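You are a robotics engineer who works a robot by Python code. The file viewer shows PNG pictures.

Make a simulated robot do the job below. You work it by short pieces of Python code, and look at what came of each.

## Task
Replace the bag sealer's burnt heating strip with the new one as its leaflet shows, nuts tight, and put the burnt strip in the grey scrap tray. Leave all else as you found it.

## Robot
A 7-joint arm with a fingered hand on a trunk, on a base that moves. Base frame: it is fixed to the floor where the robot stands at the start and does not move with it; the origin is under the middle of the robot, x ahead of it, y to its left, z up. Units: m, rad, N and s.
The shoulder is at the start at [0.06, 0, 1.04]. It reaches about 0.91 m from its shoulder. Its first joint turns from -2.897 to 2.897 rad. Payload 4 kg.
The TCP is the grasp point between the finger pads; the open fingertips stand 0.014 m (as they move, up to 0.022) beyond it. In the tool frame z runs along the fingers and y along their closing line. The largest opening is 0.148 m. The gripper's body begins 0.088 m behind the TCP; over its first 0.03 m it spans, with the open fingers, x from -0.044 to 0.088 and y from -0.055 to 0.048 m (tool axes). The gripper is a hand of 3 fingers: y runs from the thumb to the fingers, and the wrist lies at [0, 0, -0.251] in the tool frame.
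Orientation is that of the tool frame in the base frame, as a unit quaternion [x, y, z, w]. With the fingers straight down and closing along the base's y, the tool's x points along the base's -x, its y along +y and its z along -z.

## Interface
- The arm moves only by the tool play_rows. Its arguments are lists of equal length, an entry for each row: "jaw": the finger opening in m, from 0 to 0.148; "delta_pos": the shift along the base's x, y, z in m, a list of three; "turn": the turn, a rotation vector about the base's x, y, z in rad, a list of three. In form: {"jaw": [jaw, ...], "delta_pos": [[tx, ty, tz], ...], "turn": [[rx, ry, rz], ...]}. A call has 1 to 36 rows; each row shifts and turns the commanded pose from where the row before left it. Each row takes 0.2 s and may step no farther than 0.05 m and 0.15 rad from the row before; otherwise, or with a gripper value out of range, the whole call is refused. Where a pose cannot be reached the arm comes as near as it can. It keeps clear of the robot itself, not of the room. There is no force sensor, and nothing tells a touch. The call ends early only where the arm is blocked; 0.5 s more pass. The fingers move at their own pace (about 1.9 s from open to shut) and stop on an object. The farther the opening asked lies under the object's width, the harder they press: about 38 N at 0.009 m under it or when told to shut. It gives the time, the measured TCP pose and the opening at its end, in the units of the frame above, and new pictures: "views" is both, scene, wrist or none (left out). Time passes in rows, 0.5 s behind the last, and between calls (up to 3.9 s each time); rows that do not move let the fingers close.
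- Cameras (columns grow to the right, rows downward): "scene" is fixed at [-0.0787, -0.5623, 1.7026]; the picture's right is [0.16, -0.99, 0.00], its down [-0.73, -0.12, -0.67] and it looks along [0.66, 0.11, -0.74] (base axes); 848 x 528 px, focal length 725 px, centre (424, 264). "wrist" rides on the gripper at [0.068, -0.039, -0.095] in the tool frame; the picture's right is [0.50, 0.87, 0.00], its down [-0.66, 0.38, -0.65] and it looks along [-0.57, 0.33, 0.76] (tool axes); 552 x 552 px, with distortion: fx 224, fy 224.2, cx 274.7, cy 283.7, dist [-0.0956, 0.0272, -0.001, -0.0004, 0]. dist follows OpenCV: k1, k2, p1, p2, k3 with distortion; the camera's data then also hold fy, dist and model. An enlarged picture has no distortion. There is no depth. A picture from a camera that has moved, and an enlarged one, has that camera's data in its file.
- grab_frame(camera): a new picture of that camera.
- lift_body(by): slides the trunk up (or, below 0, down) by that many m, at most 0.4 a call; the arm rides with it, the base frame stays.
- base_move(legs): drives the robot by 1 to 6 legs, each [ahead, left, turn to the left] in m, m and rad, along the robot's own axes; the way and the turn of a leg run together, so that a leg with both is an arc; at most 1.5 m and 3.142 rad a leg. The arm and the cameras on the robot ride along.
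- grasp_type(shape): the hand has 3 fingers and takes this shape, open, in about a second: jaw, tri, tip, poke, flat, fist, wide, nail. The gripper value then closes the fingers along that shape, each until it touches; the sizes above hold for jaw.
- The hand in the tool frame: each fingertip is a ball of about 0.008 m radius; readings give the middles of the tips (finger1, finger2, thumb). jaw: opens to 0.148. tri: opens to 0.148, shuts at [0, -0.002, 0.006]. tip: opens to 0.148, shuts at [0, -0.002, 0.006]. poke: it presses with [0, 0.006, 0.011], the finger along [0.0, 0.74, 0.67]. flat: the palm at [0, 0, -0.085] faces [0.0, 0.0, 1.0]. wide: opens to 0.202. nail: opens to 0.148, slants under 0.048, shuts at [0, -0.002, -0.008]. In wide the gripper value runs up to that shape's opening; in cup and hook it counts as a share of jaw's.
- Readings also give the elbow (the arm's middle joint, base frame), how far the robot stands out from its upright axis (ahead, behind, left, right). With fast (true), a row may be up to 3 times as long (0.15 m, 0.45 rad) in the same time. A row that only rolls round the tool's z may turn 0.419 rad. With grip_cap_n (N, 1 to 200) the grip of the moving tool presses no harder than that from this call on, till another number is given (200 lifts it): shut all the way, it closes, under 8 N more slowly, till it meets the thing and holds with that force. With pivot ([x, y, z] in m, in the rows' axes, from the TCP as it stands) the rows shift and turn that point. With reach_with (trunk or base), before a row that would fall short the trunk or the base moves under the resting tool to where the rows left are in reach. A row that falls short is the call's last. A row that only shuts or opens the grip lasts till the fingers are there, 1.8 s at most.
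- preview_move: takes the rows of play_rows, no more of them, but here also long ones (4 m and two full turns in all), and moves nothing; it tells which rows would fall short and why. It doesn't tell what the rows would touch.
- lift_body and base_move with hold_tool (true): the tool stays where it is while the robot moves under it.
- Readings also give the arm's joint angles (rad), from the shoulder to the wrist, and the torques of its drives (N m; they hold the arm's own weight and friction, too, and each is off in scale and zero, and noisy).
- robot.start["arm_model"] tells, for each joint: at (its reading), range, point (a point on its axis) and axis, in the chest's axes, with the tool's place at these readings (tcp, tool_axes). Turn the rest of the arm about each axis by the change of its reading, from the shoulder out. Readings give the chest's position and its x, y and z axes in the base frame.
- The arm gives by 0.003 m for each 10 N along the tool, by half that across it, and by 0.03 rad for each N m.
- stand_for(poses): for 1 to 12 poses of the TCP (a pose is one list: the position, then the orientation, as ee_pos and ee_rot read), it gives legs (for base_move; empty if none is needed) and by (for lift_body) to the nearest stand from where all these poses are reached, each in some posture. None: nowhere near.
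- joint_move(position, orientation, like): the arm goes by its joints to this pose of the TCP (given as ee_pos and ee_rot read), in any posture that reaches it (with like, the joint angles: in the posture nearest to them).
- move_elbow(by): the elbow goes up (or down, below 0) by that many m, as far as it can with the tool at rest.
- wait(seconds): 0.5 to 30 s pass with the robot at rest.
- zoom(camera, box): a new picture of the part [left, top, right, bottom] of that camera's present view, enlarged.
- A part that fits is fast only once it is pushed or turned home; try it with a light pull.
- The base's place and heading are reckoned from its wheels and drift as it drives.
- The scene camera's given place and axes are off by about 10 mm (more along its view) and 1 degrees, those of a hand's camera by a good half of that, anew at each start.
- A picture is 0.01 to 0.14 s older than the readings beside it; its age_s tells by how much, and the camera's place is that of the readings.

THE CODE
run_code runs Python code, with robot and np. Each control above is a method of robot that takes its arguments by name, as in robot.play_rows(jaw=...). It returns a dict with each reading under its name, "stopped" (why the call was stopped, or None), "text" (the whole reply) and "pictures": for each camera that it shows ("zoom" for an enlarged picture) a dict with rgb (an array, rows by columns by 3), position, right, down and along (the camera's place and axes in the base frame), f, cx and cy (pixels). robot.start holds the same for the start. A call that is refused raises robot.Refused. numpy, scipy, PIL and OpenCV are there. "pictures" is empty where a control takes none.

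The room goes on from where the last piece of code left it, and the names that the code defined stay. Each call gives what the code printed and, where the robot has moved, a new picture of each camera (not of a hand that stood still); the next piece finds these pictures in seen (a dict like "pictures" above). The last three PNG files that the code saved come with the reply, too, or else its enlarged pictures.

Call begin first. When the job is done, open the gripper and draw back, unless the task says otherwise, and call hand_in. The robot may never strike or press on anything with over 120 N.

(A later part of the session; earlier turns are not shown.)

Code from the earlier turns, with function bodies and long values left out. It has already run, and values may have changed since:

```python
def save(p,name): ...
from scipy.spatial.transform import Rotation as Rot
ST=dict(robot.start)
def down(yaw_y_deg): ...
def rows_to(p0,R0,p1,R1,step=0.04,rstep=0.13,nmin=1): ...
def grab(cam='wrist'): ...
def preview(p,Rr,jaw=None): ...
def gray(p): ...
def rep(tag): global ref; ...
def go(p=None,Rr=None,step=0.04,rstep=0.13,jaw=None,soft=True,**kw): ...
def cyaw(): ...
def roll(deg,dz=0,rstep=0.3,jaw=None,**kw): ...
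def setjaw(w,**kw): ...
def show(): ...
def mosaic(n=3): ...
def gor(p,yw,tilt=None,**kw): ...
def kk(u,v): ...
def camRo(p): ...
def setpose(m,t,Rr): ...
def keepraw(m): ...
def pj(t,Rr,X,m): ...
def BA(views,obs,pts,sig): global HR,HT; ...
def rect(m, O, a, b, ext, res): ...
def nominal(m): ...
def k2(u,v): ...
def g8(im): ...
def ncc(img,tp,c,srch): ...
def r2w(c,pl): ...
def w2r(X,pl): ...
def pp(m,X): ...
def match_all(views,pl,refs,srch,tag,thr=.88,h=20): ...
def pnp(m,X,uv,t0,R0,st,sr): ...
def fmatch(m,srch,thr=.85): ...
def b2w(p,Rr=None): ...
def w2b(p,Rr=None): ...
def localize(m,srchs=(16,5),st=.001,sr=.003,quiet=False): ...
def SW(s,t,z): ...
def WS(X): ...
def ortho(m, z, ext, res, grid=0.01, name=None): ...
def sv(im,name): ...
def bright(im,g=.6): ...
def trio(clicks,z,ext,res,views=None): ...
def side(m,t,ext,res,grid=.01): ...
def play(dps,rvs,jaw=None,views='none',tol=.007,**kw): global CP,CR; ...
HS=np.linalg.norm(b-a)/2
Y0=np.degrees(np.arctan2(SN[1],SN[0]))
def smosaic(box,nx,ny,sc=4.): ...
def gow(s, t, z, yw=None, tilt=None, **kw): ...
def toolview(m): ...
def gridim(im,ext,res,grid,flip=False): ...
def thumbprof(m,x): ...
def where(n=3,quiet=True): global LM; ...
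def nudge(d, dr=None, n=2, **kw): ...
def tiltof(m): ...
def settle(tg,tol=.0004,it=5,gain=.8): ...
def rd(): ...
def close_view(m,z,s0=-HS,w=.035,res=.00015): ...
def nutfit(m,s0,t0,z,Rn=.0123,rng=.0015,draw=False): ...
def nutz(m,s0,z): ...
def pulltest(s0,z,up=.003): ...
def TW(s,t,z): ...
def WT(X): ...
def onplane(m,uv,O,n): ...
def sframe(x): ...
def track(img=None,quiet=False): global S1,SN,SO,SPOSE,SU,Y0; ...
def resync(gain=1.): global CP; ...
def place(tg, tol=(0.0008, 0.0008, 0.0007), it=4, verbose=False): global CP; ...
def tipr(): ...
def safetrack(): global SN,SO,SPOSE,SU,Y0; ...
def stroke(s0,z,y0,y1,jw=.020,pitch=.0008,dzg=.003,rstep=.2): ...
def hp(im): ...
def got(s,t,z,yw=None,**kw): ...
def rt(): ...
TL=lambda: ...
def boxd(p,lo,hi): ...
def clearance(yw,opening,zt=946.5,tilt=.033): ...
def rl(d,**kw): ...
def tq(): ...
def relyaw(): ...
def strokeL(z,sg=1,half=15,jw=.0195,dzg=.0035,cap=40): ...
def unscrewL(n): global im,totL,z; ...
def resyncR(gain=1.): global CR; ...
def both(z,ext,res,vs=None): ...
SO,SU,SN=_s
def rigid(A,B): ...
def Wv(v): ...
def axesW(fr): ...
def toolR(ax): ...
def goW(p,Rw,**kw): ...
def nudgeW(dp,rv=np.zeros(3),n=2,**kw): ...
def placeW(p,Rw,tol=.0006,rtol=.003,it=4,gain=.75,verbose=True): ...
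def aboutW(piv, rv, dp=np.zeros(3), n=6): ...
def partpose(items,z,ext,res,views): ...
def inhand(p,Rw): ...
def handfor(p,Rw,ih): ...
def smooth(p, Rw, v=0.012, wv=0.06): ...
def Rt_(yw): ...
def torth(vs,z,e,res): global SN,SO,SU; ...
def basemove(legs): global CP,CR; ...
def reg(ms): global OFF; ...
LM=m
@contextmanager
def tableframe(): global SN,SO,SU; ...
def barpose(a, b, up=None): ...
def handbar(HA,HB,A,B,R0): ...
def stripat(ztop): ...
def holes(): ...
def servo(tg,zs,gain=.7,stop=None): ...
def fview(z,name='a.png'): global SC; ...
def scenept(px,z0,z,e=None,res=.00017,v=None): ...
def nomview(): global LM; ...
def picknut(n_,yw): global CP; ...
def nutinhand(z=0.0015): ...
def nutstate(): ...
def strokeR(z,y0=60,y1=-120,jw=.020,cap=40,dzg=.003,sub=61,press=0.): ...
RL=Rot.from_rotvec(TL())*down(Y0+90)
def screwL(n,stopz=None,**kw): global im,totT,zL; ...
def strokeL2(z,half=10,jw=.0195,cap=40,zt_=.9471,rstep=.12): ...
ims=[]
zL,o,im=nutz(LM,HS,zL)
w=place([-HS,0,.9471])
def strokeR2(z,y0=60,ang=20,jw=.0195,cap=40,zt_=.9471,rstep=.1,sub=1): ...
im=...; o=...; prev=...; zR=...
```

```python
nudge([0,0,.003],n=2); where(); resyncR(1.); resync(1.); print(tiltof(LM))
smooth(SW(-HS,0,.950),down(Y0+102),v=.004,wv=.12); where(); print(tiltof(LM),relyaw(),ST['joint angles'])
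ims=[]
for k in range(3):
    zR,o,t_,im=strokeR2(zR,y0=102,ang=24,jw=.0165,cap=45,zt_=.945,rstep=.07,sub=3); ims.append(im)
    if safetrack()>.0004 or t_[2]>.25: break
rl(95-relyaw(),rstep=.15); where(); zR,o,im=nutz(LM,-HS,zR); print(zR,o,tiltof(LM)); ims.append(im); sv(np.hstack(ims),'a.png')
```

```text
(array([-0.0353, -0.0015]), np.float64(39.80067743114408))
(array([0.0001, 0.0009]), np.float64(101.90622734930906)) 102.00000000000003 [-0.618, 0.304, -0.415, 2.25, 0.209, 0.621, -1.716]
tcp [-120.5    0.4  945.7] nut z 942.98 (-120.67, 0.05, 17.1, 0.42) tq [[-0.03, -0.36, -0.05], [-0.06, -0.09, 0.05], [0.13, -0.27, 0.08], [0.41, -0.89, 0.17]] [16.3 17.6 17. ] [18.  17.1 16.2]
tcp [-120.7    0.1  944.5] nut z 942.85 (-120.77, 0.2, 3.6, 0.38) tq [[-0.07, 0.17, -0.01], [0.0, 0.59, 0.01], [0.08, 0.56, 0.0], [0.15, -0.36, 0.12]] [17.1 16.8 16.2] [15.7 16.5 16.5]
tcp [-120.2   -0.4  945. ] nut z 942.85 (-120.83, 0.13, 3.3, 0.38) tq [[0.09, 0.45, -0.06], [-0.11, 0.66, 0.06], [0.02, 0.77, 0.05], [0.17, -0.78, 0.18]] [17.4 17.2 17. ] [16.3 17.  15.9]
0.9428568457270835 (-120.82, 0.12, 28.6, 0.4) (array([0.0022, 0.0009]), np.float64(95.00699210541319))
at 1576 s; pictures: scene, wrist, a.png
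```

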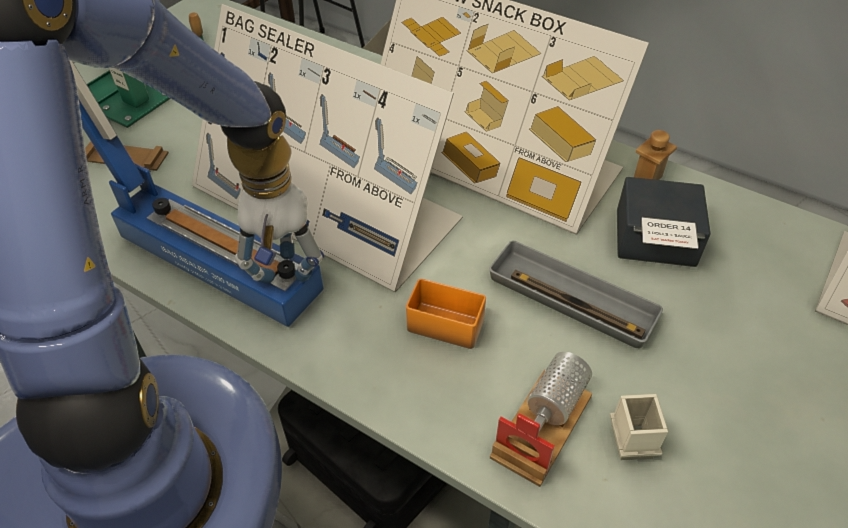

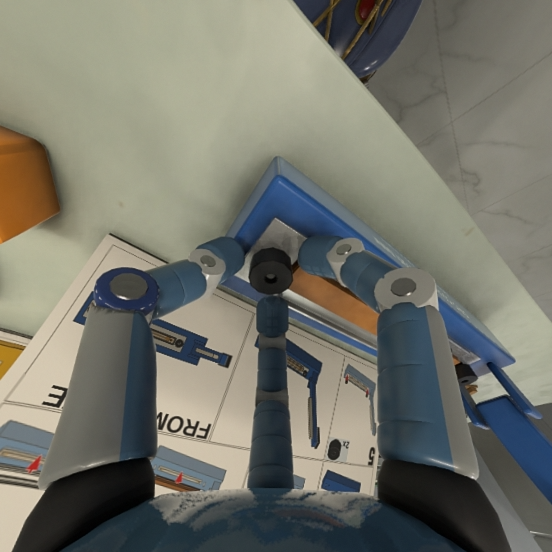

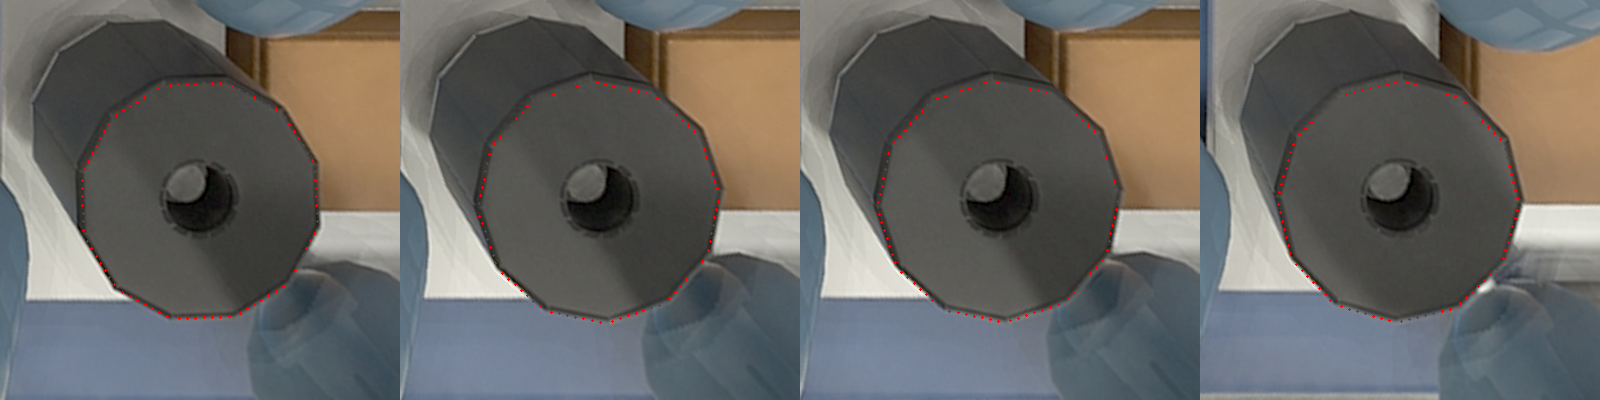

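```python
ims=[]
for k in range(2):
    zR,o,t_,im=strokeR2(zR,y0=105,ang=30,jw=.014,cap=45,zt_=.9448,rstep=.07,sub=5); ims.append(im)
    if safetrack()>.0004 or t_[2]>.3: break
rl(95-relyaw(),rstep=.15); where(); zR,o,im=nutz(LM,-HS,zR); print(zR,o,tiltof(LM)); ims.append(im); sv(np.hstack(ims),'a.png')
```

```text
tcp [-120.5    0.6  945.4] nut z 942.88 (-120.61, -0.0, 29.3, 0.43) tq [[-0.01, 0.04, -0.06], [-0.09, 0.68, 0.03], [-0.04, 0.87, 0.04], [0.11, 1.38, 0.16], [0.45, 1.03, 0.18], [0.19, 0.81, 0.22]] [17.5 16.6 15.7] [18.2 16.  15.3]
tcp [-119.9   -0.4  944.9] nut z 942.81 (-120.73, 0.17, 11.0, 0.37) tq [[0.17, -0.13, -0.08], [0.23, -0.03, 0.02], [0.18, 0.13, 0.12], [0.35, -0.21, 0.18], [-0.15, 0.45, 0.32], [-0.26, 1.01, 0.29]] [17.1 16.8 16.6] [16.1 15.3 16.9]
0.9428573297981462 (-120.58, -0.01, 22.4, 0.42) (array([ 0.0003, -0.003 ]), np.float64(94.8105496375892))
at 1594 s; pictures: scene, wrist, a.png
```

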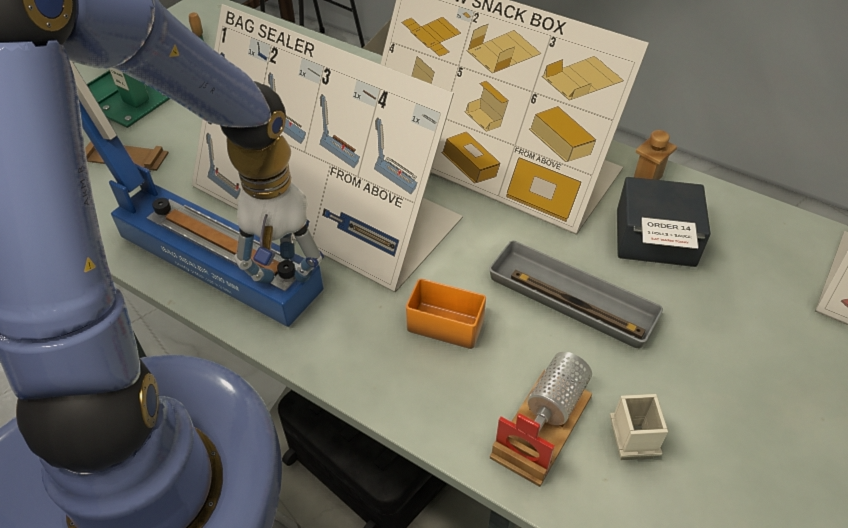

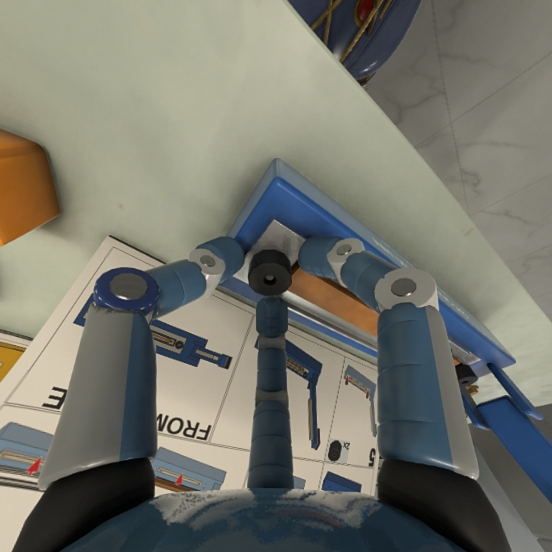

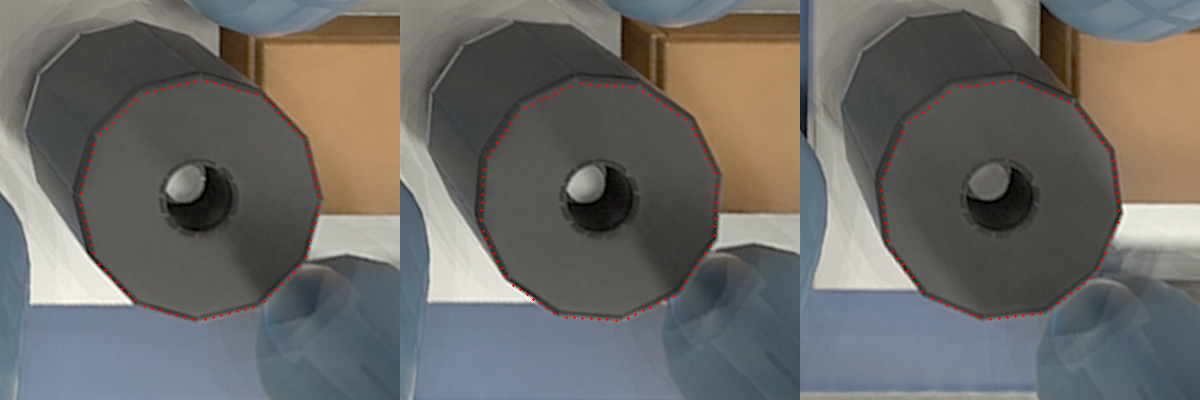

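```python
nudge([0,0,.023],n=6); where(); resyncR(1.); resync(1.)
RL=Rot.from_rotvec(.042*SN)*down(Y0+90)
smooth(SW(.04,0,.968),RL,v=.02); where(); print(tiltof(LM))
smooth(SW(HS-.001,0,.966),RL,v=.01); print(where()*1e3,tiltof(LM))
smooth(SW(HS-.0005,0,.9475),RL,v=.005); print(where()*1e3,tiltof(LM),tq(),relyaw())
def strokeL3(z,half=14,jw=.014,cap=45,zt_=.9452,sub=5,stop=.3):
    rl(90+half-relyaw(),rstep=.12)
    w=place([HS,0,zt_],tol=(.0008,.0008,.0006),it=4); tl=tiltof(LM); t0_=tq()
    z,o,im=nutz(LM,HS,z)
    if o[3]<.28 or np.hypot(o[0]-HS*1e3,o[1])>2: raise RuntimeError('nut lost %s'%(o,))
    setjaw(jw,grip_cap_n=cap); r0=tipr(); ts=[tq()]
    if r0.min()<12.5 or r0.max()>23: setjaw(.032); raise RuntimeError('odd grip %s'%r0)
    for k in range(sub):
        rl(-2*half/sub,rstep=.07); t_=tq(); ts.append(t_)
        if np.hypot(t_[0],t_[1])>1.7 or t_[2]>stop: break
    r1=tipr(); setjaw(.032)
    print('tcp',np.round(w*1e3,1),tl,t0_,'nut z %.2f'%(z*1e3),o,'tq',ts,np.round(r0,1),np.round(r1,1))
    if np.hypot(t_[0],t_[1])>1.7: raise RuntimeError('side load')
    return z,o,max(t[2] for t in ts),im
setjaw(.032)
zL,o,t_,im=strokeL3(zL); print(safetrack())
rl(90-relyaw(),rstep=.12); where(); zL,o,im2=nutz(LM,HS,zL); print(zL,o,tiltof(LM)); sv(np.hstack([im,im2]),'a.png')
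```

```text
(array([0.0424, 0.0031]), np.float64(89.97643811134537))
[119.6042   0.1331 965.5464] (array([0.0426, 0.0044]), np.float64(89.92803938163212))
[121.5111   1.1466 947.0352] (array([0.0434, 0.0049]), np.float64(89.9764830032026)) [-0.08, -0.05, -0.02] 90.0
tcp [120.5   0.1 946.5] (array([ 0.0456, -0.0012]), np.float64(104.14281958968468)) [-0.04, 0.0, -0.05] nut z 942.85 (120.49, 0.12, 3.9, 0.39) tq [[0.05, 0.46, 0.01], [0.65, 0.77, 0.07], [0.52, 1.1, 0.08], [0.58, 0.46, 0.14], [0.66, 0.5, 0.1], [0.64, 0.59, 0.2]] [16.7 17.4 16.5] [16.7 15.8 15.5]
1.9481520428294313e-05
0.9429304400552149 (120.34, 0.14, 13.4, 0.35) (array([0.0459, 0.0001]), np.float64(90.2751869195321))
at 1616 s; pictures: scene, wrist, a.png
```

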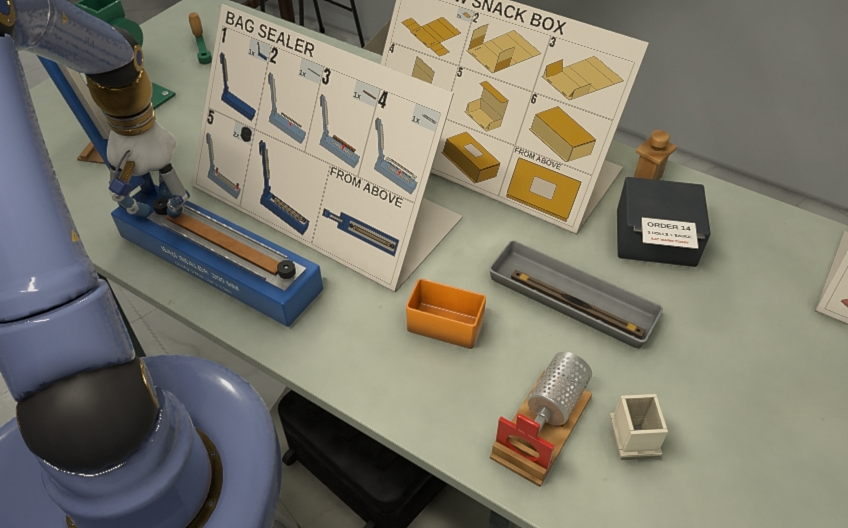

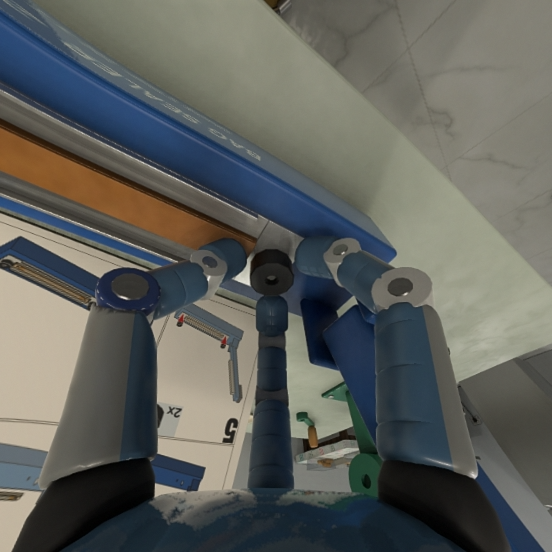

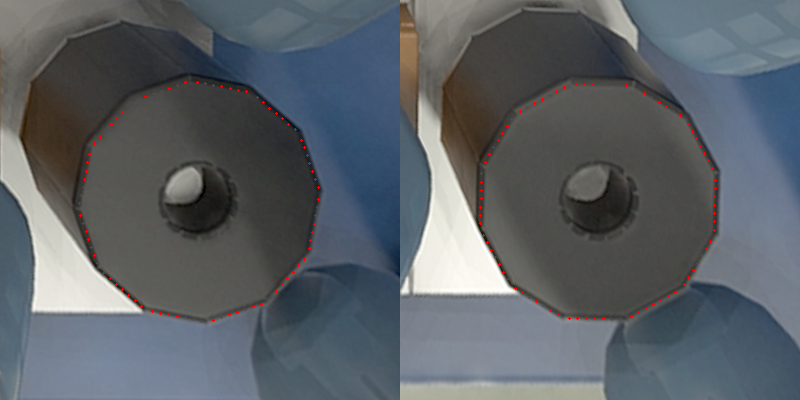

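```python
ims=[]
for k in range(3):
    zL,o,t_,im=strokeL3(zL,zt_=.9458,stop=.28); ims.append(im)
    if safetrack()>.0004 or t_>.26: break
rl(90-relyaw(),rstep=.12); where(); zL,o,im2=nutz(LM,HS,zL); print(zL,o,tiltof(LM)); sv(np.hstack(ims+[im2]),'a.png')
```

```text
tcp [120.6   0.6 946.3] (array([ 0.0447, -0.0043]), np.float64(104.326165410743)) [-0.14, -0.17, -0.06] nut z 942.88 (120.2, 0.22, 14.2, 0.37) tq [[0.13, -0.45, -0.05], [0.34, -0.53, 0.06], [0.2, -0.36, 0.13], [0.25, -0.33, 0.24], [0.11, 0.61, 0.21], [-0.38, 0.77, 0.22]] [17.8 16.5 16.2] [16.4 14.4 16.3]
tcp [120.6  -0.2 945.8] (array([0.0462, 0.0004]), np.float64(104.30677405389967)) [-0.03, 0.01, 0.01] nut z 942.72 (120.41, 0.26, 26.9, 0.39) tq [[0.25, -0.49, -0.03], [0.19, -0.19, -0.17], [0.66, -0.4, -0.01], [0.62, -0.37, 0.12], [0.7, -0.26, 0.25], [0.45, -0.25, 0.2]] [16.2 17.4 16.8] [14.5 17.6 15.8]
tcp [121.    0.6 945.9] (array([ 0.0463, -0.0016]), np.float64(104.12396354312203)) [-0.05, -0.06, -0.08] nut z 942.68 (120.29, 0.31, 16.5, 0.37) tq [[0.15, 0.24, -0.06], [0.48, 0.22, 0.05], [0.67, 0.74, 0.11], [0.98, 0.77, 0.27], [0.61, 0.12, 0.24], [0.45, -0.72, 0.25]] [15.8 15.2 16.9] [15.3 17.1 15.5]
0.9428721161192493 (120.15, 0.27, 18.1, 0.38) (array([0.0467, 0.0034]), np.float64(90.28407703893669))
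at 1642 s; pictures: scene, wrist, a.png
```

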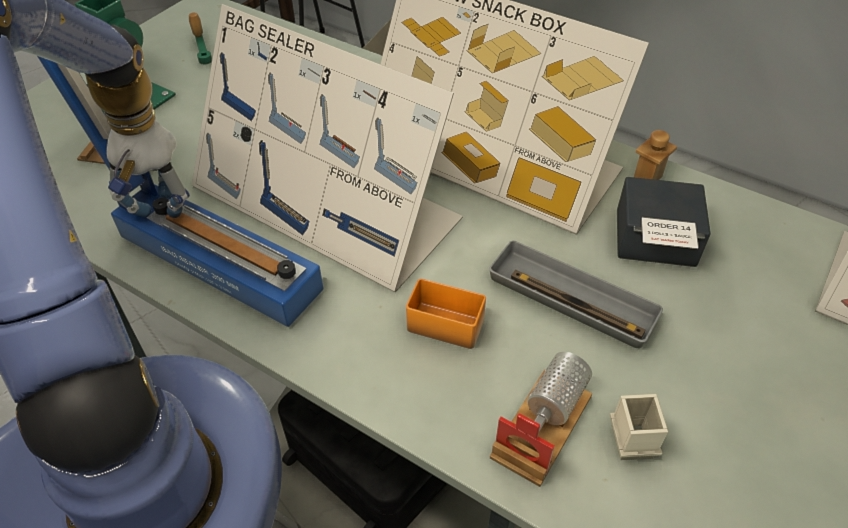

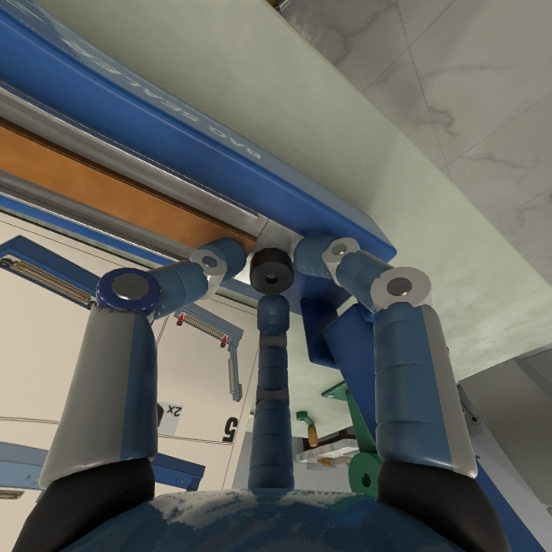

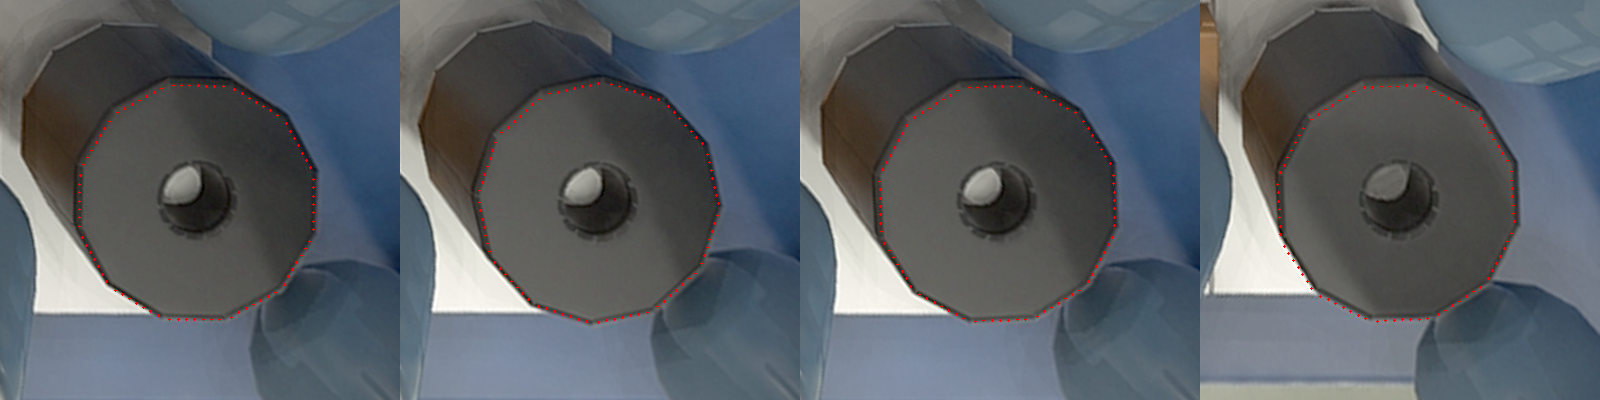

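```python
nudge([0,0,.021],n=6); smooth(SW(.03,0,.969),RL,v=.015)
smooth(SW(-.02,-.01,1.03),down(Y0+30),v=.02); where(quiet=False); print(track())
ext=[-.16,.16,-.04,.04]
sv(bright(ortho(LM,.9245,ext,.00017)),'a.png')
smooth(TW(-.45,-.10,1.12),Rt_(0),v=.03)
print(track())
z_=robot.zoom(camera='scene',box=[100,165,340,325]); save(z_['pictures']['zoom'],'b.png')
z_=robot.zoom(camera='scene',box=[150,0,480,300]); save(z_['pictures']['zoom'],'c.png')
```

```text
loc n 63 med 0.13 sd mm [0.152  0.1156 0.1888] TCP [ 0.5755 -0.1859  1.0305] -cmd mm [-0.204  -0.9117  0.5305] rot [ 0.0022 -0.0043  0.0021]
sealer ds 2.01 dt 3.10 mm, 0.93 deg; n 22, med px 0.09
[0.002  0.0031 0.0162]
sealer ds 1.98 dt 3.11 mm, 0.90 deg; n 12, med px 0.06
[0.002  0.0031 0.0157]
at 1657 s; pictures: scene, wrist, a.png, b.png, c.png
```

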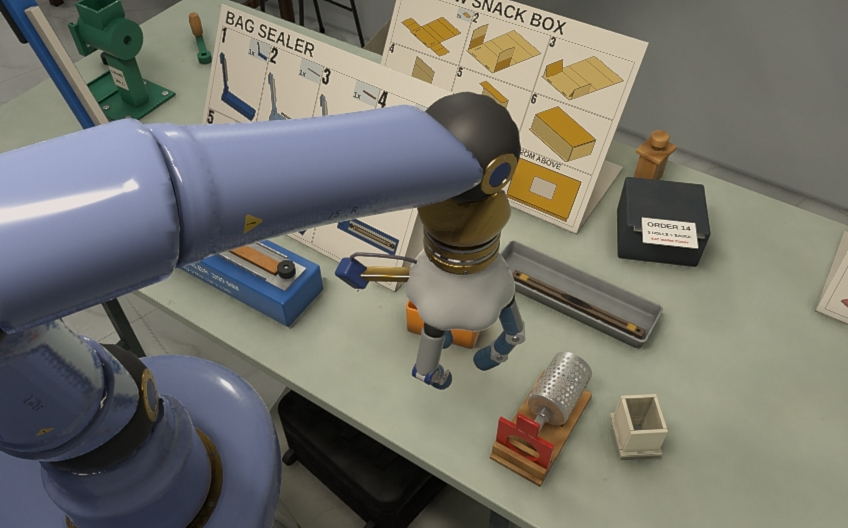

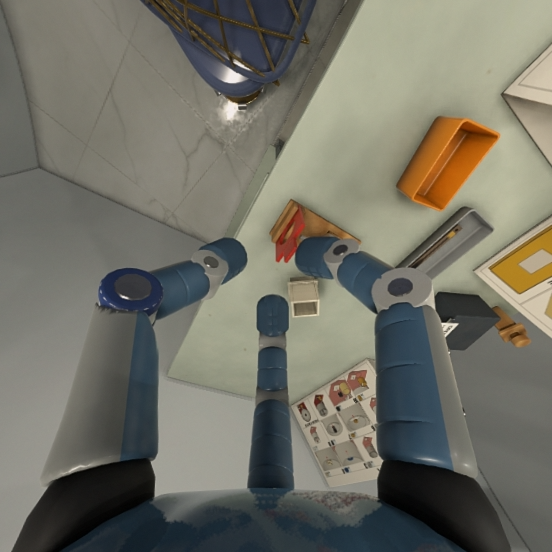

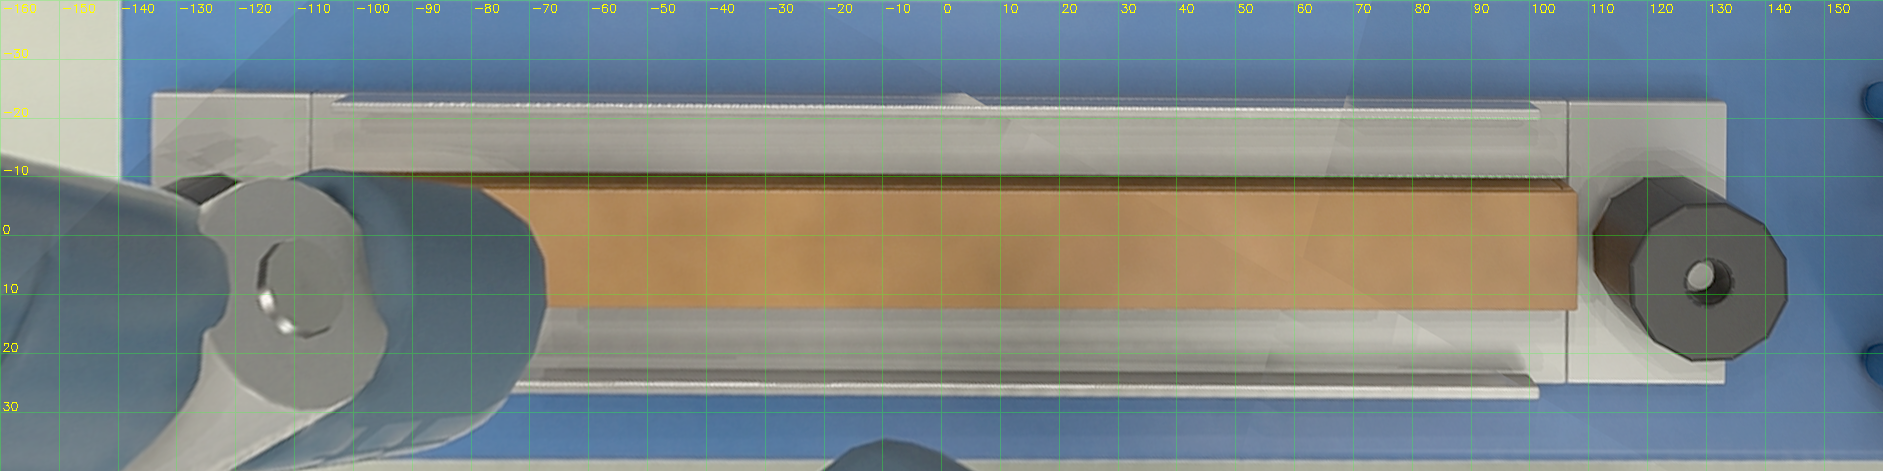

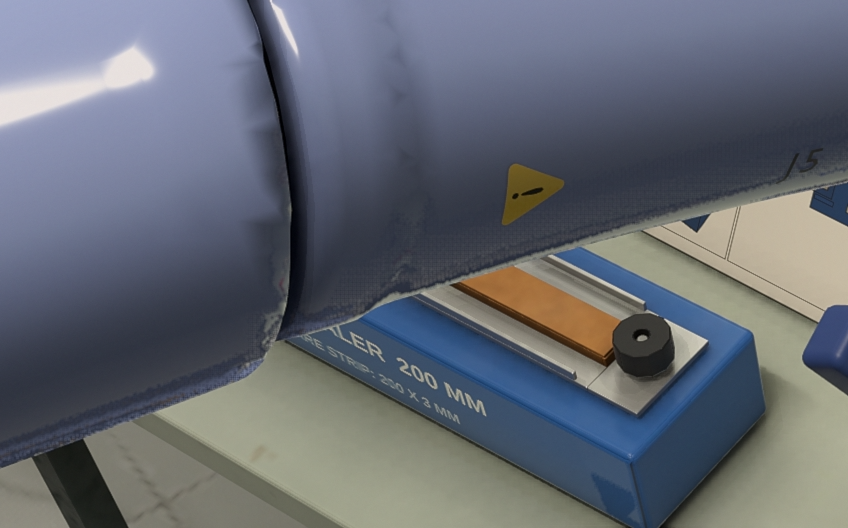

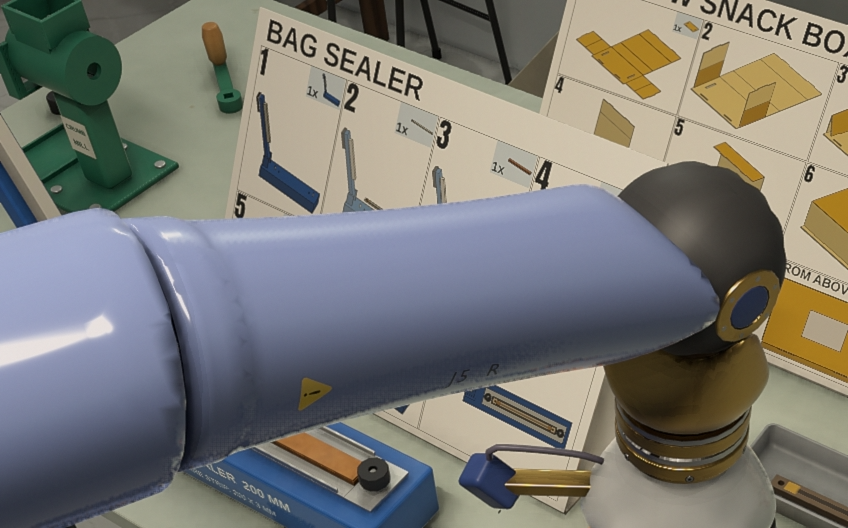

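```python
basemove([[-.21,.135,0]])
setjaw(.10,grip_cap_n=200)
g=robot.grab_frame(camera='scene')['pictures']['scene']['rgb']
s0_=robot.start['pictures']['scene']['rgb']
sv(np.vstack([np.asarray(s0_),np.asarray(g)]).astype('uint8'),'a.png')
z_=robot.zoom(camera='scene',box=[100,165,340,325]); save(z_['pictures']['zoom'],'b.png')
z_=robot.zoom(camera='scene',box=[400,210,690,390]); save(z_['pictures']['zoom'],'c.png')
```

```text
None [0.0118, -0.0071, -0.397] [-0.0892 -0.5936  0.    ] tcp [-321.6226 -309.9052 1120.4155]
at 1661 s; pictures: scene, wrist, a.png, b.png, c.png
```

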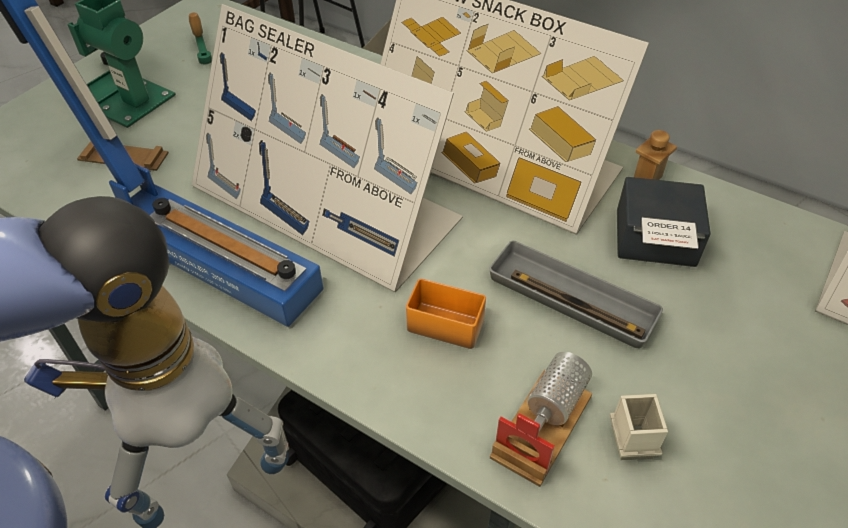

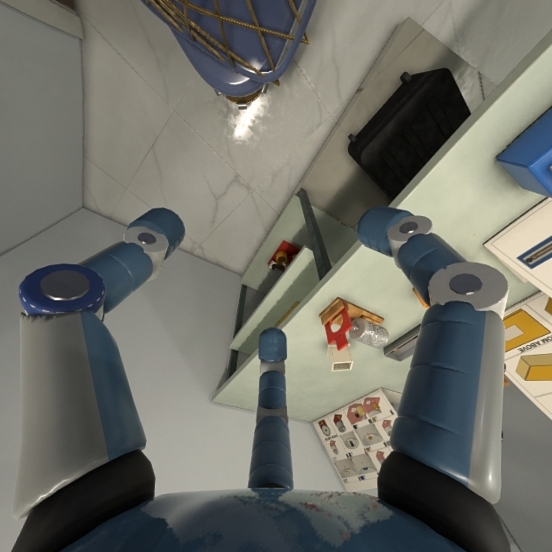

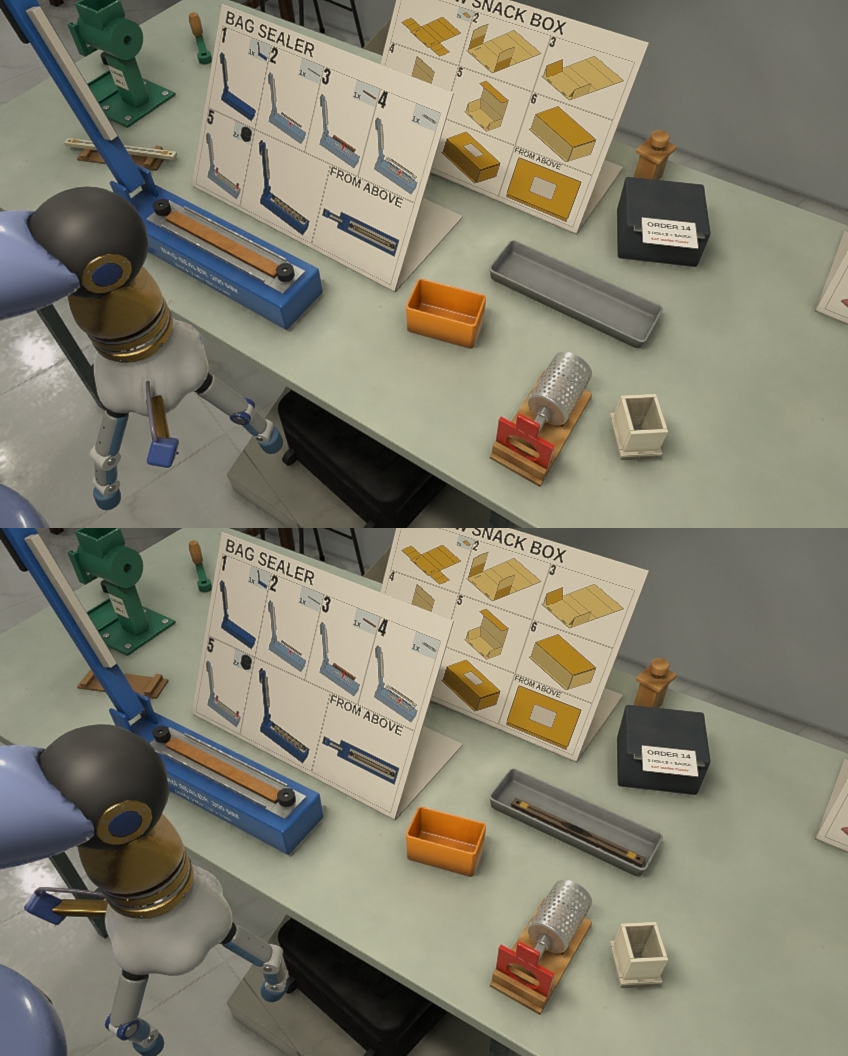

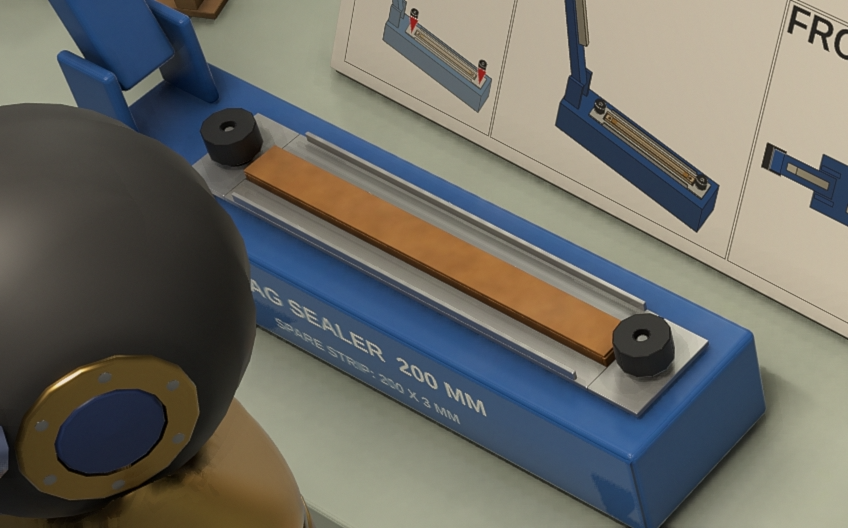

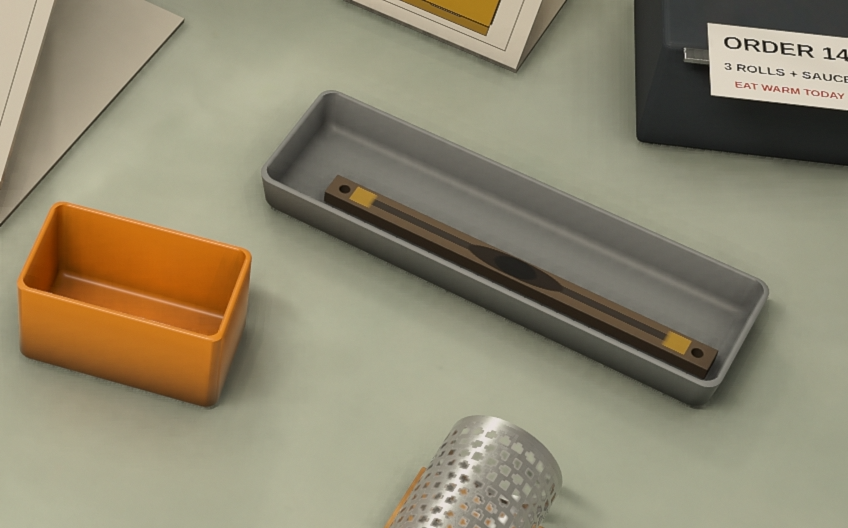

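Request:
hand_in()

```text
Handed in.
```

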